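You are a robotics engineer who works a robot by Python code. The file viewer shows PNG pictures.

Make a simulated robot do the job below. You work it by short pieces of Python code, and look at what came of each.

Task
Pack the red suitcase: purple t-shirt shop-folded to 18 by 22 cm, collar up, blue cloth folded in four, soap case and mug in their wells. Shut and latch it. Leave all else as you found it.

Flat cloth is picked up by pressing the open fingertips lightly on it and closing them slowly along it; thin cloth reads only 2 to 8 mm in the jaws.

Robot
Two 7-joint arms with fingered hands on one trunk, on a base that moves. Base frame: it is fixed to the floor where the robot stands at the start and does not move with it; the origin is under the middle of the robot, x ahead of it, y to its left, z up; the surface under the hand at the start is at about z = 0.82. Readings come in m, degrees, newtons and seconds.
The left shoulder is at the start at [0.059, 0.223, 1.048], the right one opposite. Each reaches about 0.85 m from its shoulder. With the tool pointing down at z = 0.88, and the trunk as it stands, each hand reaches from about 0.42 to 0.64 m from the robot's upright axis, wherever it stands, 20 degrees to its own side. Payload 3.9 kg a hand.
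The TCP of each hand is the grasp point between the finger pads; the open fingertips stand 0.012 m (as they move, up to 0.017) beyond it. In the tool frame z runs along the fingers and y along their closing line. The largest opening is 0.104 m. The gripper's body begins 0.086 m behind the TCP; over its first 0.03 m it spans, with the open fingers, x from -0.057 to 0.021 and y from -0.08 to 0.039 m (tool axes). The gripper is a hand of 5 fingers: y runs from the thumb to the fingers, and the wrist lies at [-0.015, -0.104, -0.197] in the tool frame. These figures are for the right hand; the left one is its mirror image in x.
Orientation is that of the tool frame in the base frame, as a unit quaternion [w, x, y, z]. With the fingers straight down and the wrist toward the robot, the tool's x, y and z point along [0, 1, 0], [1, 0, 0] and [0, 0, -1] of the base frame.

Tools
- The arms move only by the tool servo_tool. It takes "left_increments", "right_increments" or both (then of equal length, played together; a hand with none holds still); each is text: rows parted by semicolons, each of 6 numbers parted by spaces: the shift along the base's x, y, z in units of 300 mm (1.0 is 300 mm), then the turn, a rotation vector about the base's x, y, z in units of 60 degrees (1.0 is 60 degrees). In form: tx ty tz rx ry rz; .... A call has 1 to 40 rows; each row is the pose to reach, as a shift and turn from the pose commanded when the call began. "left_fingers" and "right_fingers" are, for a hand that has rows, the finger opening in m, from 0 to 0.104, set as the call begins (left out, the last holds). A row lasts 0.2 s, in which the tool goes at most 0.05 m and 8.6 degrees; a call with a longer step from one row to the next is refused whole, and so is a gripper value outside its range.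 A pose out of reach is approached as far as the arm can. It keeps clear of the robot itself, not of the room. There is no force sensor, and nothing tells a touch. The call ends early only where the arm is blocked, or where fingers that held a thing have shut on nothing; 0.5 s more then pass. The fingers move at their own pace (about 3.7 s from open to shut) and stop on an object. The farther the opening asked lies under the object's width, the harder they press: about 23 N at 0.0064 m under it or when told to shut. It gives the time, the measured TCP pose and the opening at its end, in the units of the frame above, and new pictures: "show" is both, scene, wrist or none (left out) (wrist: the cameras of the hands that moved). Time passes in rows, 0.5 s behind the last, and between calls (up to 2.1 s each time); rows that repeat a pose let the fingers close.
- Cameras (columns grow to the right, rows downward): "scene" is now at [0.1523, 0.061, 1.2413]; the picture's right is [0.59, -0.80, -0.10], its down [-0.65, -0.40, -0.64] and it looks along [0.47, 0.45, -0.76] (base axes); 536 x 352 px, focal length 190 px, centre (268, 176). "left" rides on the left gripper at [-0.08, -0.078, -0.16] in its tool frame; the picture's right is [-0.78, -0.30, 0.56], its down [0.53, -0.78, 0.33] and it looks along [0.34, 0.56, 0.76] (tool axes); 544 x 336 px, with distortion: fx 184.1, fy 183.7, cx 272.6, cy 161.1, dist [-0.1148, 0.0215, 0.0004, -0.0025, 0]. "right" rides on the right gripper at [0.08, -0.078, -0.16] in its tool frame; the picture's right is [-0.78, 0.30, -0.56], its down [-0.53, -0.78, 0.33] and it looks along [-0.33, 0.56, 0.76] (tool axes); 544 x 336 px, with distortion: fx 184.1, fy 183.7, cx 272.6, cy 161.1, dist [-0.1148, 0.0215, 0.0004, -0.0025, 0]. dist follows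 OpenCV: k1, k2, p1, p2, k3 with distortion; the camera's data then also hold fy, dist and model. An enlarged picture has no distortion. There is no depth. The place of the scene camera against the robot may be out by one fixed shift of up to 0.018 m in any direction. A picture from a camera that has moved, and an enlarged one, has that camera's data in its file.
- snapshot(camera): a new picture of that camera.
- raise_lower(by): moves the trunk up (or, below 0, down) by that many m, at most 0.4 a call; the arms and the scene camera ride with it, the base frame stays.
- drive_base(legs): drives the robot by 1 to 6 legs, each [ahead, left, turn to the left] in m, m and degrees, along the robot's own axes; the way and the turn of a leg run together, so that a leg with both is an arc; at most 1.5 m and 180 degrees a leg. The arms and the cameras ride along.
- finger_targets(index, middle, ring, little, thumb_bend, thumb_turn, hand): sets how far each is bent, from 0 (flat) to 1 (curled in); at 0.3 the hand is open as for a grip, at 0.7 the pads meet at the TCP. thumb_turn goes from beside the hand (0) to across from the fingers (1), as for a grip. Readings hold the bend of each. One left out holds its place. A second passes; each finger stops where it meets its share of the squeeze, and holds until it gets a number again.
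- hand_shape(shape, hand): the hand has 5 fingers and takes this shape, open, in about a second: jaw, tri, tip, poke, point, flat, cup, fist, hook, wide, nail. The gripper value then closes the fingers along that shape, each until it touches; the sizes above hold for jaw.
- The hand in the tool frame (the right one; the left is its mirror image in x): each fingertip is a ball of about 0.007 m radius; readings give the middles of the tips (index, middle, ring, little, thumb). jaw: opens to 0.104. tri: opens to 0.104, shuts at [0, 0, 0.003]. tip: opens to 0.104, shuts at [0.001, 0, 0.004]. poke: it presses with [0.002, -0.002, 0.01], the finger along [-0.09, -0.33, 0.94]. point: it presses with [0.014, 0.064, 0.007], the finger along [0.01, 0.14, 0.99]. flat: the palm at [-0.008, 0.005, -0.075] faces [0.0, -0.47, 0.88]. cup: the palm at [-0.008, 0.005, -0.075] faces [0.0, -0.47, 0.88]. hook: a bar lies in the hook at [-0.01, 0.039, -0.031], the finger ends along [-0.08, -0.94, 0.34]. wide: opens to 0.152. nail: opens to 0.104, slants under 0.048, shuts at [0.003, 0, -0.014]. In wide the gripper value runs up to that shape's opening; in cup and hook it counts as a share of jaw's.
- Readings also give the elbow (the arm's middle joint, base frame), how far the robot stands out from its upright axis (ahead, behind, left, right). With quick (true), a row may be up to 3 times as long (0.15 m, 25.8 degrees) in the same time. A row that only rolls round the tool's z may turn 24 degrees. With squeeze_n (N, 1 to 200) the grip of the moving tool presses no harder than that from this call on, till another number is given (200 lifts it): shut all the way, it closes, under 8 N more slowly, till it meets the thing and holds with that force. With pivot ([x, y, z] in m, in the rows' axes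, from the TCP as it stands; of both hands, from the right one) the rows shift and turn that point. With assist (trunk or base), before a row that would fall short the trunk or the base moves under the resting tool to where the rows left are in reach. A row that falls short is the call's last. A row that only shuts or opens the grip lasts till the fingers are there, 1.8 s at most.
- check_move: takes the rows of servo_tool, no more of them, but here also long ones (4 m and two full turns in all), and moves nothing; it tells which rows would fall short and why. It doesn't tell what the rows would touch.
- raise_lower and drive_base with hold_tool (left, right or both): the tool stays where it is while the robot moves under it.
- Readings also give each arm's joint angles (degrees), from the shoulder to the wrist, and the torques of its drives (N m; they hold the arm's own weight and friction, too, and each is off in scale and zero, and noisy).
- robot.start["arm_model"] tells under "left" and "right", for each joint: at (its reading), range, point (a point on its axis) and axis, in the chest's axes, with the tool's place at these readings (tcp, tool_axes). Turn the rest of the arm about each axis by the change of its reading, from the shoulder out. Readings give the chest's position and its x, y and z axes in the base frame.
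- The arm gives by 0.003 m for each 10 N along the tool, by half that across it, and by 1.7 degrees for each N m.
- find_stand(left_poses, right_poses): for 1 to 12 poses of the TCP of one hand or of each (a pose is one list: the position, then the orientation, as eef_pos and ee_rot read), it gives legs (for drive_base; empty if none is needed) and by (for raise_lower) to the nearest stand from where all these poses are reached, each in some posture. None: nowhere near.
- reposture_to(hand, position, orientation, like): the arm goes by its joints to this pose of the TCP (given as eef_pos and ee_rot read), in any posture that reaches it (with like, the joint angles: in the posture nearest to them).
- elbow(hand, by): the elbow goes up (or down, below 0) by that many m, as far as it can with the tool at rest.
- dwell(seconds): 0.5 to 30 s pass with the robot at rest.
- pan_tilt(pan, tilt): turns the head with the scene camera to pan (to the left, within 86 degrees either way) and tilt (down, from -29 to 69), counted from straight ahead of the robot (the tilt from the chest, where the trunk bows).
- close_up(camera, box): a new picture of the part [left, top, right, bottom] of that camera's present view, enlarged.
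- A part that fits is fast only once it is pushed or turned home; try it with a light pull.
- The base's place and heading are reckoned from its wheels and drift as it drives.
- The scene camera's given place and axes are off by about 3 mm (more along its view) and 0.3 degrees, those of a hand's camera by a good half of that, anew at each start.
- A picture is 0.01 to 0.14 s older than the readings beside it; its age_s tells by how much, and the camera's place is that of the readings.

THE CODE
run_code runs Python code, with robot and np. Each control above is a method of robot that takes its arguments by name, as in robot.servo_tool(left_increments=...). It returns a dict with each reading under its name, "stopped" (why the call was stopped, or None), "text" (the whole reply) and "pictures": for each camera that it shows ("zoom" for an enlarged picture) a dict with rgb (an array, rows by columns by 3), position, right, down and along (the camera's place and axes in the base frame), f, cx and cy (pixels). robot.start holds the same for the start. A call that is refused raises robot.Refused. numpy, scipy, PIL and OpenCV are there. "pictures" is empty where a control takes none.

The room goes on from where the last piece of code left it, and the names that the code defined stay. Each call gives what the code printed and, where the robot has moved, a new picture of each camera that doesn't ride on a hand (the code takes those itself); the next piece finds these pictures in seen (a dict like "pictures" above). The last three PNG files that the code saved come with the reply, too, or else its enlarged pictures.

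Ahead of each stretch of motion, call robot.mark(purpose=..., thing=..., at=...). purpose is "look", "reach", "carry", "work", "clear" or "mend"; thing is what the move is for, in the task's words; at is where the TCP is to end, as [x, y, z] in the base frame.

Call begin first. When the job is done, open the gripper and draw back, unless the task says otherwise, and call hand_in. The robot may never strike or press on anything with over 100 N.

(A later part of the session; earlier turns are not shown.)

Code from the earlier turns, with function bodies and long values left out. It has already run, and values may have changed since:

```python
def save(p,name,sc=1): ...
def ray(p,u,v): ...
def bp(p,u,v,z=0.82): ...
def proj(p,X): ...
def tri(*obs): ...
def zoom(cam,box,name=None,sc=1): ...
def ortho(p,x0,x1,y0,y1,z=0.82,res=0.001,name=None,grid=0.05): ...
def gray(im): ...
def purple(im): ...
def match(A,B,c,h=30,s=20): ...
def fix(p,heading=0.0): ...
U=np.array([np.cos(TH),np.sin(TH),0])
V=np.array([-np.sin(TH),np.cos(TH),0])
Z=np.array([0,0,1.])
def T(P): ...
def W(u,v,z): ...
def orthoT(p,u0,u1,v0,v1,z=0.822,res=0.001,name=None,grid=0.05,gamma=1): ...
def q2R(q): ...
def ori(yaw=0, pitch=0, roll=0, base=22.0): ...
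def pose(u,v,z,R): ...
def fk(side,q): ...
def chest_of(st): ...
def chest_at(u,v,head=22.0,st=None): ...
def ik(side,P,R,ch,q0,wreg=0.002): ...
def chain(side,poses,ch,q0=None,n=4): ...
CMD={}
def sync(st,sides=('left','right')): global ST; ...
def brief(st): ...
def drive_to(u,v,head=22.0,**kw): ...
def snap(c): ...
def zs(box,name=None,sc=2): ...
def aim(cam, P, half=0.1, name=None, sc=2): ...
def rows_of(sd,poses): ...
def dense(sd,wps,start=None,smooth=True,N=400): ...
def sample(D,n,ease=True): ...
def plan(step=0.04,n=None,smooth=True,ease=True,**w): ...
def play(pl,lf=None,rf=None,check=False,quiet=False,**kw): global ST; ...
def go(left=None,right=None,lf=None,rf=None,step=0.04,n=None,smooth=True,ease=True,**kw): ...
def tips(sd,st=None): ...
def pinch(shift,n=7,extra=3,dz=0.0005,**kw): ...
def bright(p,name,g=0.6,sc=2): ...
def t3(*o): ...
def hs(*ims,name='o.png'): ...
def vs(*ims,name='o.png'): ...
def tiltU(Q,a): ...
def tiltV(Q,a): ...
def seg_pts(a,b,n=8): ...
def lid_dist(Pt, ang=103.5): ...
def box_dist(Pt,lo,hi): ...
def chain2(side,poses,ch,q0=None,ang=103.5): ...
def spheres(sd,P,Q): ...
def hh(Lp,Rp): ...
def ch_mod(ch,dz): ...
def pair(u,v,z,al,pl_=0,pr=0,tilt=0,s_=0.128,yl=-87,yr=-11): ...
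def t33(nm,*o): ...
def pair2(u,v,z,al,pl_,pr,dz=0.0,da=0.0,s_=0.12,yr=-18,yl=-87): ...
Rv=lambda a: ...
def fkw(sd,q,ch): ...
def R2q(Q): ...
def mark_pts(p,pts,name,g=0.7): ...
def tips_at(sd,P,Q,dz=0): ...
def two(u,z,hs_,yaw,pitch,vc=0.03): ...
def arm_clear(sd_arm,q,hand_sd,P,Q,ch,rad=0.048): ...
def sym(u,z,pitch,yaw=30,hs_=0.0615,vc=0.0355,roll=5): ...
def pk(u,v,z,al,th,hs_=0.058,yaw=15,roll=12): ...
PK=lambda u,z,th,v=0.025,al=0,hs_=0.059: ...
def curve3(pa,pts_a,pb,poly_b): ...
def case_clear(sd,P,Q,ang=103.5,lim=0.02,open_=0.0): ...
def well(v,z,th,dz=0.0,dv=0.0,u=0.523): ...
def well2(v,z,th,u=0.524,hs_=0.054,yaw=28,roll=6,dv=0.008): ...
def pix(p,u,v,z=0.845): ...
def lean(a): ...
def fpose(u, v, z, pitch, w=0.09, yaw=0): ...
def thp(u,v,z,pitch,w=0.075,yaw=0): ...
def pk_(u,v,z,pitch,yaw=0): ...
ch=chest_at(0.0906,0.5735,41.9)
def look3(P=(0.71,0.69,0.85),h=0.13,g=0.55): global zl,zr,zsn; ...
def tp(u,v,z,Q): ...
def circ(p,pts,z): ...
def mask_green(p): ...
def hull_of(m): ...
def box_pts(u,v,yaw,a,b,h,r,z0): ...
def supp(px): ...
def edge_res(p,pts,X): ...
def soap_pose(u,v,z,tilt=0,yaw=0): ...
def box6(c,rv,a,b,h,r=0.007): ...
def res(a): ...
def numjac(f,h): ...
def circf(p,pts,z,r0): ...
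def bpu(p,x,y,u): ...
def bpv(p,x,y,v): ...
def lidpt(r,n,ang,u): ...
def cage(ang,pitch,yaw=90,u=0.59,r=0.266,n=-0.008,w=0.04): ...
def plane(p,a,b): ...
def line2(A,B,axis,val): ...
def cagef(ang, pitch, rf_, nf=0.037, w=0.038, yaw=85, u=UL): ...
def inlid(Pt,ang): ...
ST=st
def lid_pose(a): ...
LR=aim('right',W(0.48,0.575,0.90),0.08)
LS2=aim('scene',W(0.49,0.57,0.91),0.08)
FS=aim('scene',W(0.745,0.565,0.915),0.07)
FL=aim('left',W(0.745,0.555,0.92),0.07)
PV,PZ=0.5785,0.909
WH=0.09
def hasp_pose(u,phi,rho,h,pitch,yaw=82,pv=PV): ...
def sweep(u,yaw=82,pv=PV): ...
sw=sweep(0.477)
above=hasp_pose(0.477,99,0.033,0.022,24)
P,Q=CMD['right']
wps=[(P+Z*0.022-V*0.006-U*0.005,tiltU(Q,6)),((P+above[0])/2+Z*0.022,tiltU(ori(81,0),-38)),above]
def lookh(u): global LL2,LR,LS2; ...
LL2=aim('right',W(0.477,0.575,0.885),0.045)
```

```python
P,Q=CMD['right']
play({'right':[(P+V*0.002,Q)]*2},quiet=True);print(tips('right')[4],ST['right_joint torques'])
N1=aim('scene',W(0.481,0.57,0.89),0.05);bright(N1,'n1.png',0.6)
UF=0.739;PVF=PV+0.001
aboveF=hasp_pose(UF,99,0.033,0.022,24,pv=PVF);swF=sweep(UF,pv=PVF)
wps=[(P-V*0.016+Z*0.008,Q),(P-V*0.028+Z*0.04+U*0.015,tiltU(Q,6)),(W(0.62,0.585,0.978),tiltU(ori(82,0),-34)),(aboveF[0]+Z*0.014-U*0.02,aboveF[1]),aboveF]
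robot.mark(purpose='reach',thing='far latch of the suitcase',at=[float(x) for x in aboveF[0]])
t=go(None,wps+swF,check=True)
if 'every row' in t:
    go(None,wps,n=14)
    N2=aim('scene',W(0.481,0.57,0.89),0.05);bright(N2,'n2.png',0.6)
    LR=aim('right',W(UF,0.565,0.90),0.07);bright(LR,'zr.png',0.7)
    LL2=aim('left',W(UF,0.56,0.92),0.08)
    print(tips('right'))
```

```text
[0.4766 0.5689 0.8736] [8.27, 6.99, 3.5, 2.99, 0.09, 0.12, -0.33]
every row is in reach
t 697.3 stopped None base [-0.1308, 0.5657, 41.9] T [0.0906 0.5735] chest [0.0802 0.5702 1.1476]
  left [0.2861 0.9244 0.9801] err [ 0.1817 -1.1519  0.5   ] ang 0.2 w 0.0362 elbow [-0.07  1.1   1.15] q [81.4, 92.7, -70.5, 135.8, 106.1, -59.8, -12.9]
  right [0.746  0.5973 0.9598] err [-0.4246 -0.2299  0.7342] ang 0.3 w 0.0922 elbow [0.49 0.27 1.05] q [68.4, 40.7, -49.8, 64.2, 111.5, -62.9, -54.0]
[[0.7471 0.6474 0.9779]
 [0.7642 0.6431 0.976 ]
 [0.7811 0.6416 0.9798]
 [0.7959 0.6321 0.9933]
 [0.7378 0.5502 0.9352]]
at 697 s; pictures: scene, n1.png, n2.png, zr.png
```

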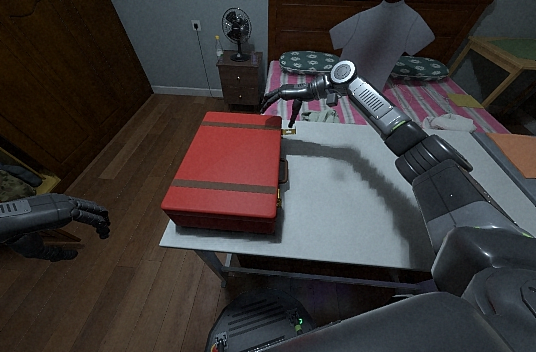

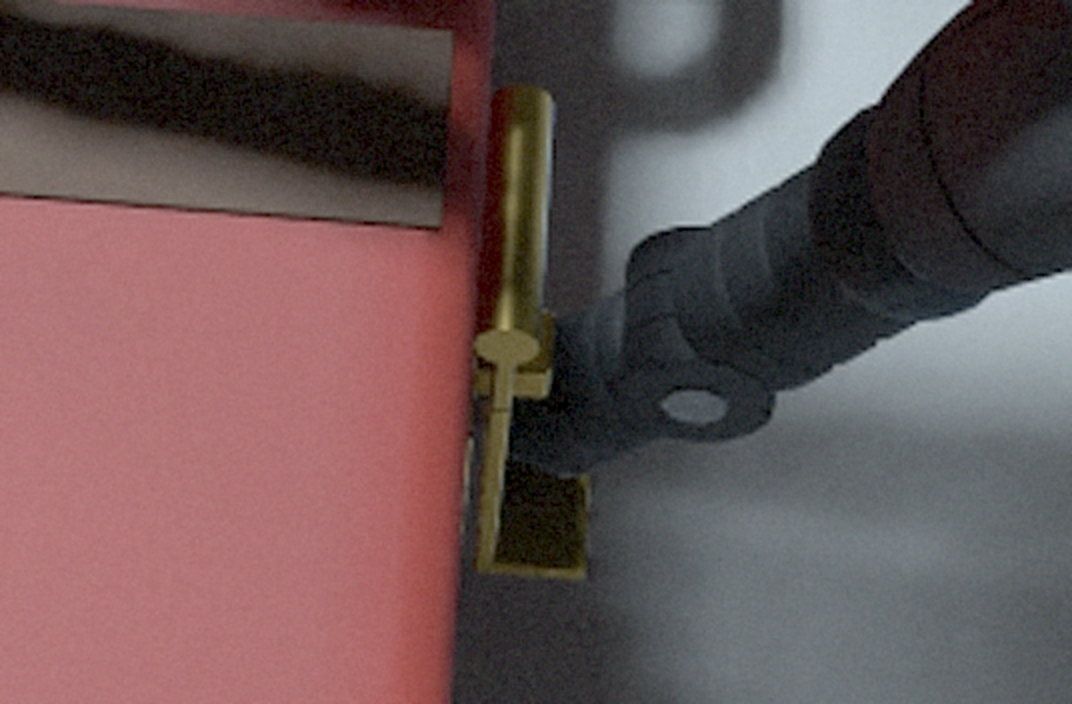

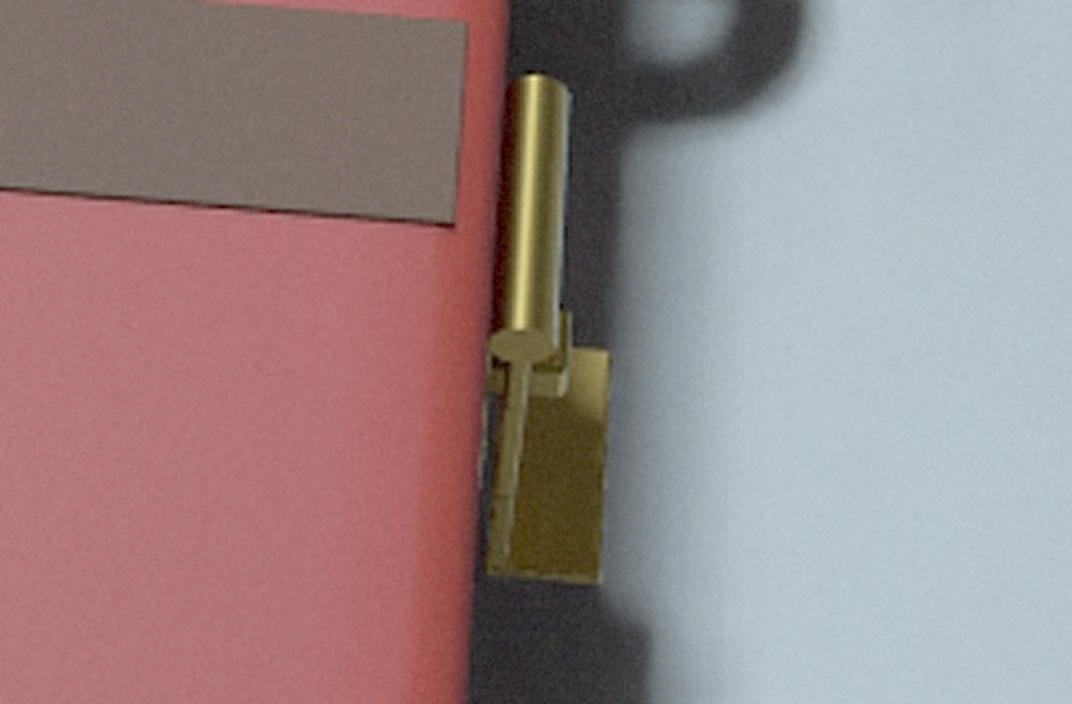

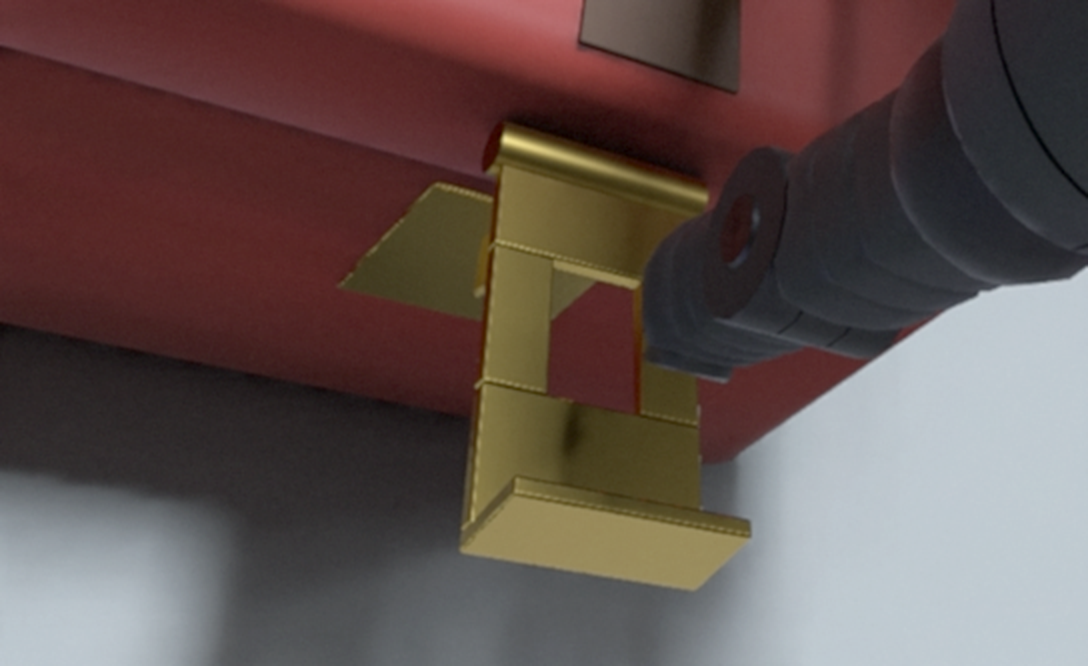

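```python
a=T(bp(LR,513/2,490/2,0.9274));b=T(bp(LR,750/2,537/2,0.9274));c=T(bp(LR,580/2,43/2,0.9262));print(a,b,c)
uf=(a[0]+b[0])/2;pvf=PV+(c[1]-0.5859);print(uf,pvf)
swF=sweep(uf,pv=pvf)
robot.mark(purpose='work',thing='far latch of the suitcase',at=[float(x) for x in swF[-1][0]])
go(None,swF,n=13)
print(tips('right')[4],ST['right_joint torques'])
F1=aim('scene',W(0.745,0.57,0.89),0.05);bright(F1,'n1.png',0.6)
LR=aim('right',W(uf,0.575,0.885),0.05);bright(LR,'zr.png',0.6)
```

```text
[0.7232 0.5323 0.9274] [0.7511 0.532  0.9274] [0.7252 0.5854 0.9262]
0.7371752218249719 0.5780249029312627
t 700.4 stopped None base [-0.1308, 0.5656, 41.9] T [0.0906 0.5734] chest [0.0797 0.5696 1.148 ]
  left [0.2859 0.924  0.9803] err [-0.0983 -1.5781  0.7   ] ang 0.2 w 0.0362 elbow [-0.07  1.1   1.15] q [81.3, 92.7, -70.6, 135.8, 106.0, -59.7, -12.9]
  right [0.7447 0.5993 0.9152] err [ 0.1629 -1.768   1.2092] ang 0.2 w 0.0925 elbow [0.46 0.28 0.98] q [51.6, 34.6, -33.4, 53.4, 132.7, -63.7, -81.9]
[0.7369 0.5675 0.8726] [16.66, 3.26, 2.88, 3.37, 0.75, -0.2, -0.19]
at 700 s; pictures: scene, n1.png, zr.png
```

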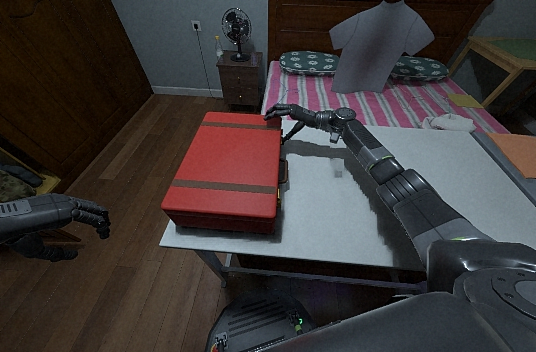

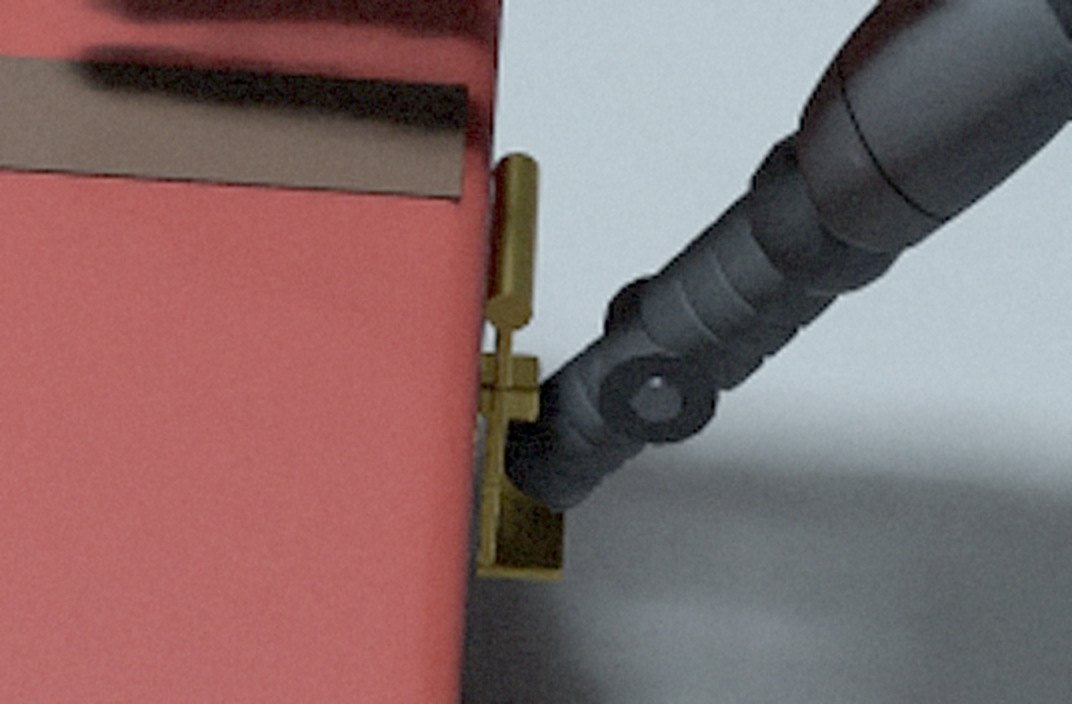

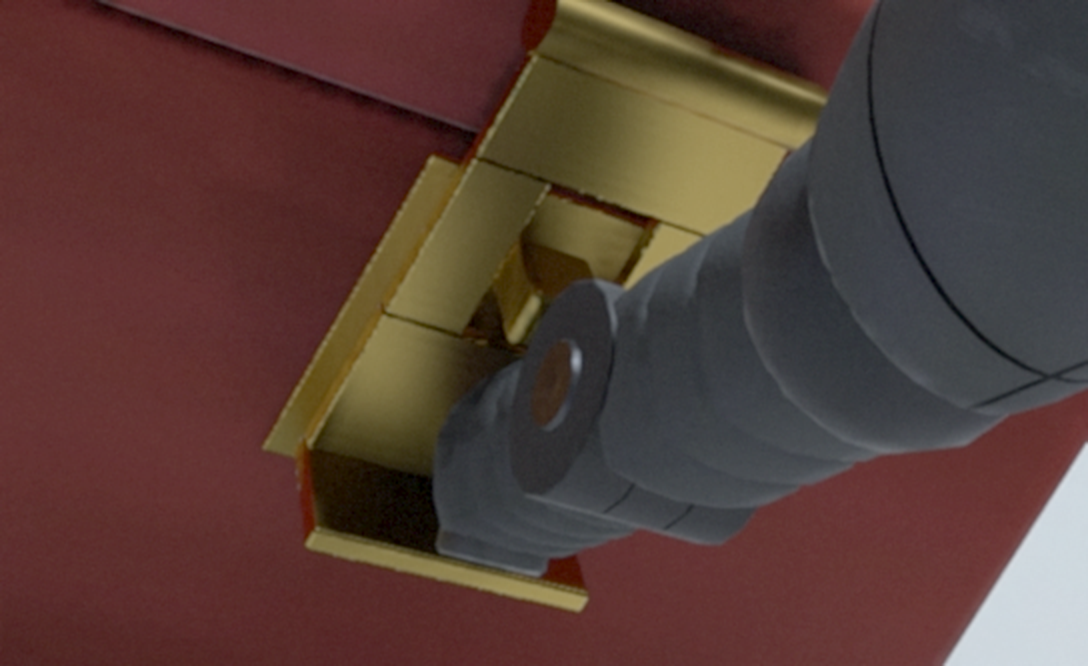

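```python
P,Q=CMD['right']
play({'right':[(P+V*0.002,Q),(P+V*0.0035,Q)]});print(tips('right')[4],ST['right_joint torques'],ST['right_bend'])
F2=aim('scene',W(0.745,0.57,0.89),0.05);bright(F2,'n2.png',0.6)
LR2=aim('right',W(uf,0.575,0.885),0.05);bright(LR2,'zr.png',0.6)
```

```text
t 701.4 stopped None base [-0.1308, 0.5656, 41.9] T [0.0906 0.5734] chest [0.0796 0.5694 1.148 ]
  left [0.2857 0.9237 0.9805] err [-0.2107 -1.8562  0.9   ] ang 0.2 w 0.0362 elbow [-0.07  1.1   1.15] q [81.3, 92.7, -70.6, 135.8, 106.0, -59.7, -12.9]
  right [0.7444 0.6019 0.9153] err [-0.1808 -2.6485  1.3092] ang 0.3 w 0.0899 elbow [0.46 0.28 0.98] q [51.8, 34.4, -33.5, 53.5, 132.4, -63.4, -81.6]
[0.7376 0.5696 0.8724] [17.2, 3.25, 2.45, 3.95, 0.68, 0.07, -0.21] [0.35, 0.36, 0.35, 0.36, 0.36, 0.98]
at 701 s; pictures: scene, n2.png, zr.png
```

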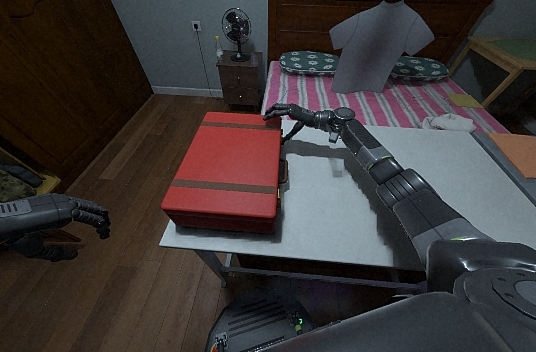

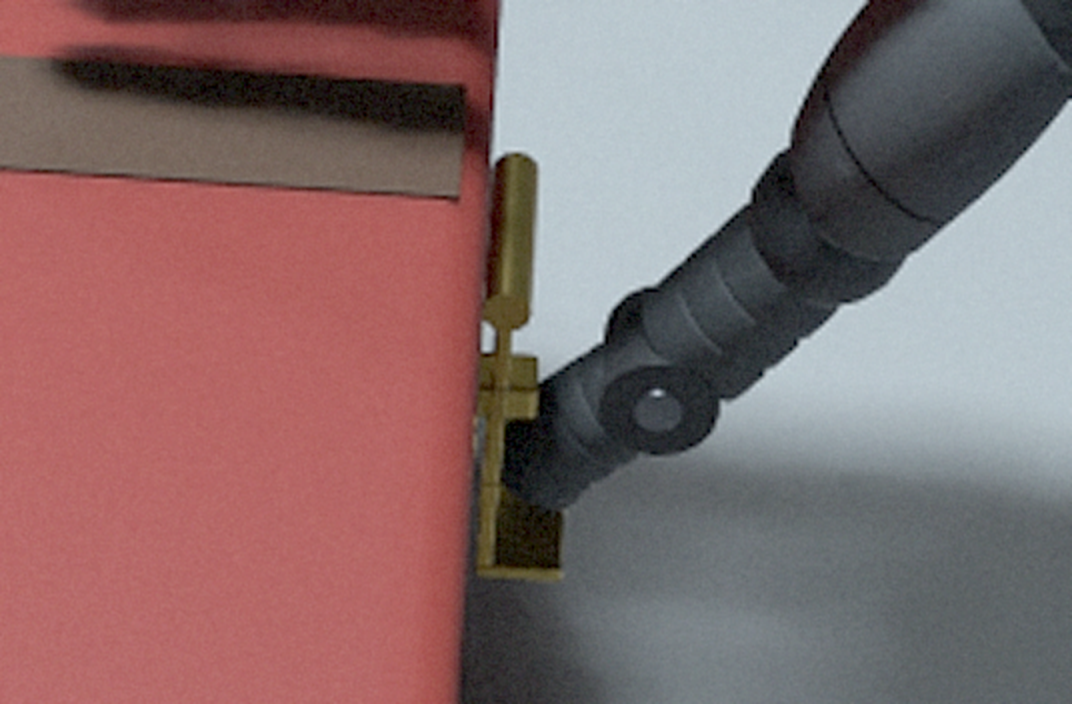

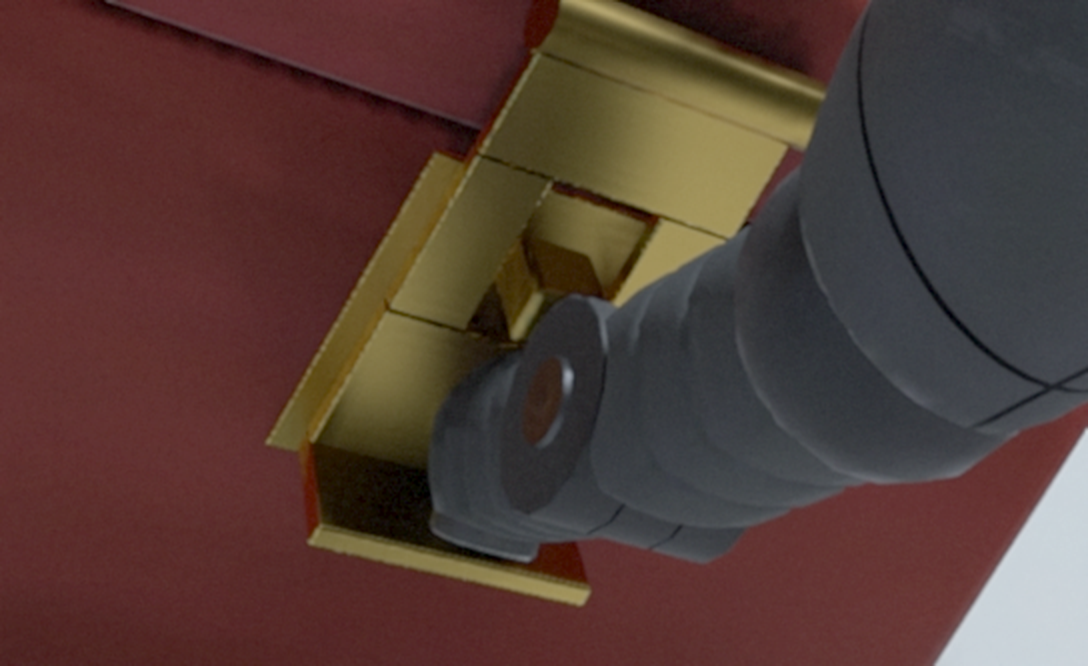

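```python
P,Q=CMD['right']
pe=(W(0.62,0.42,1.03),ori(68,28))
wps=[(P-V*0.018+Z*0.008,Q),(P-V*0.06+Z*0.04-U*0.02,tiltU(Q,5)),pe]
robot.mark(purpose='clear',thing='suitcase',at=[float(x) for x in pe[0]])
t=go(None,wps,check=True)
if 'every row' in t:
    go(None,wps,n=10)
    E1=aim('right',W(0.61,0.58,0.88),0.25);bright(E1,'e1.png',0.6)
    E2=aim('right',W(0.477,0.575,0.885),0.06)
    E3=aim('right',W(0.737,0.575,0.885),0.06)
    E4=aim('scene',W(0.61,0.68,0.90),0.36);bright(E4,'e4.png',0.7)
    from PIL import Image
    im=np.concatenate([np.asarray(E2['rgb']),np.asarray(E3['rgb'])],1);Image.fromarray((255*(im/255.)**0.6).astype('uint8')).save('e2.png')
```

```text
every row is in reach
t 704.5 stopped None base [-0.1308, 0.5657, 41.9] T [0.0906 0.5735] chest [0.0792 0.569  1.1471]
  left [0.2852 0.9234 0.9807] err [-0.7689 -2.17    1.1   ] ang 0.2 w 0.0362 elbow [-0.07  1.1   1.15] q [81.5, 92.8, -70.4, 135.8, 106.2, -59.9, -12.9]
  right [0.6195 0.4193 1.0304] err [-0.5304 -0.7276  0.4   ] ang 0.3 w 0.0918 elbow [0.32 0.07 1.16] q [33.9, 93.7, -30.9, 110.3, 140.8, -36.9, -54.8]
at 704 s; pictures: scene, e1.png, e4.png, e2.png
```

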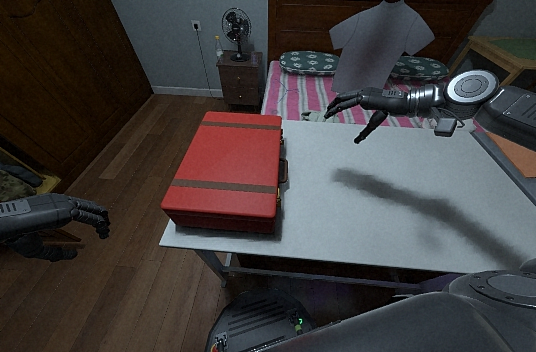

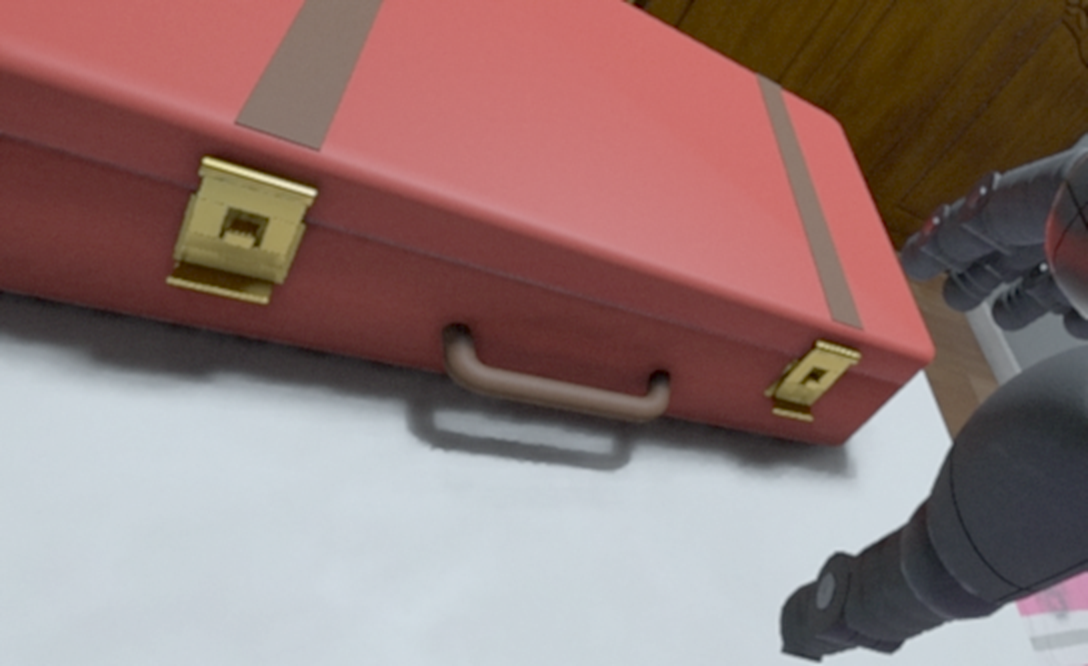

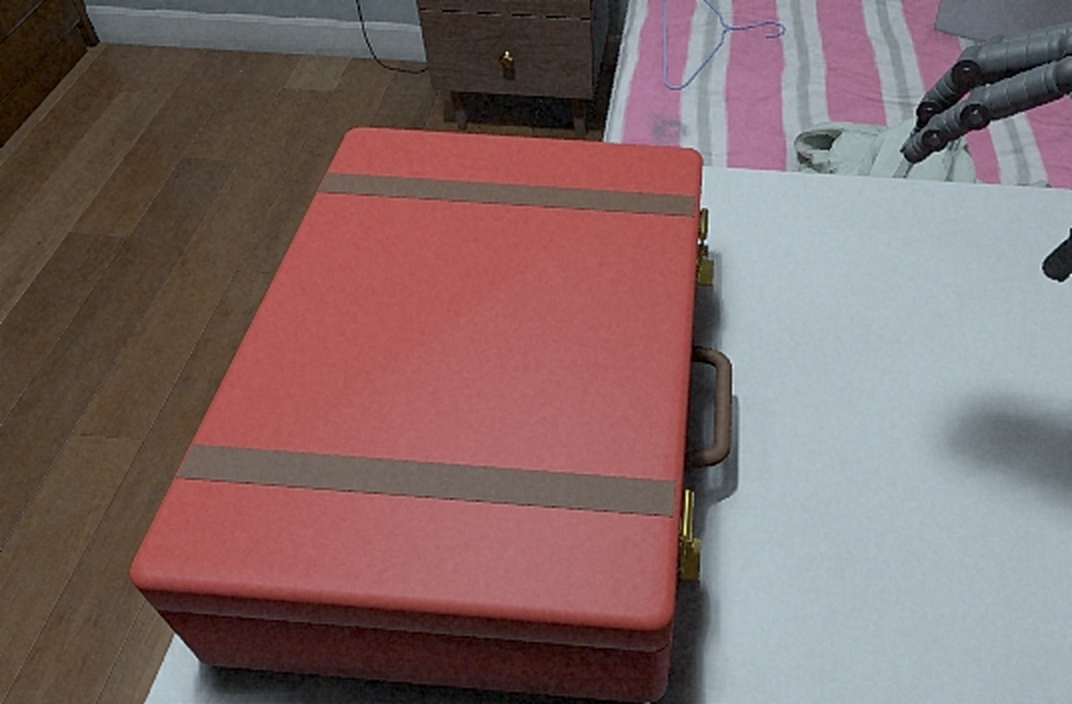

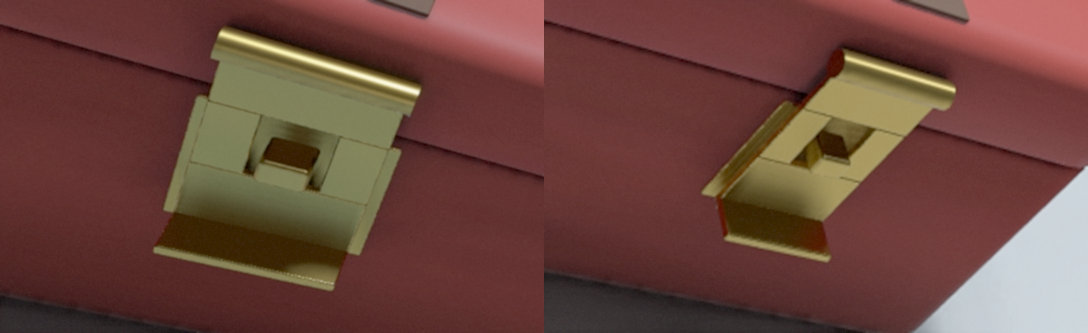

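Request:
hand_in()

```text
Handed in.
```

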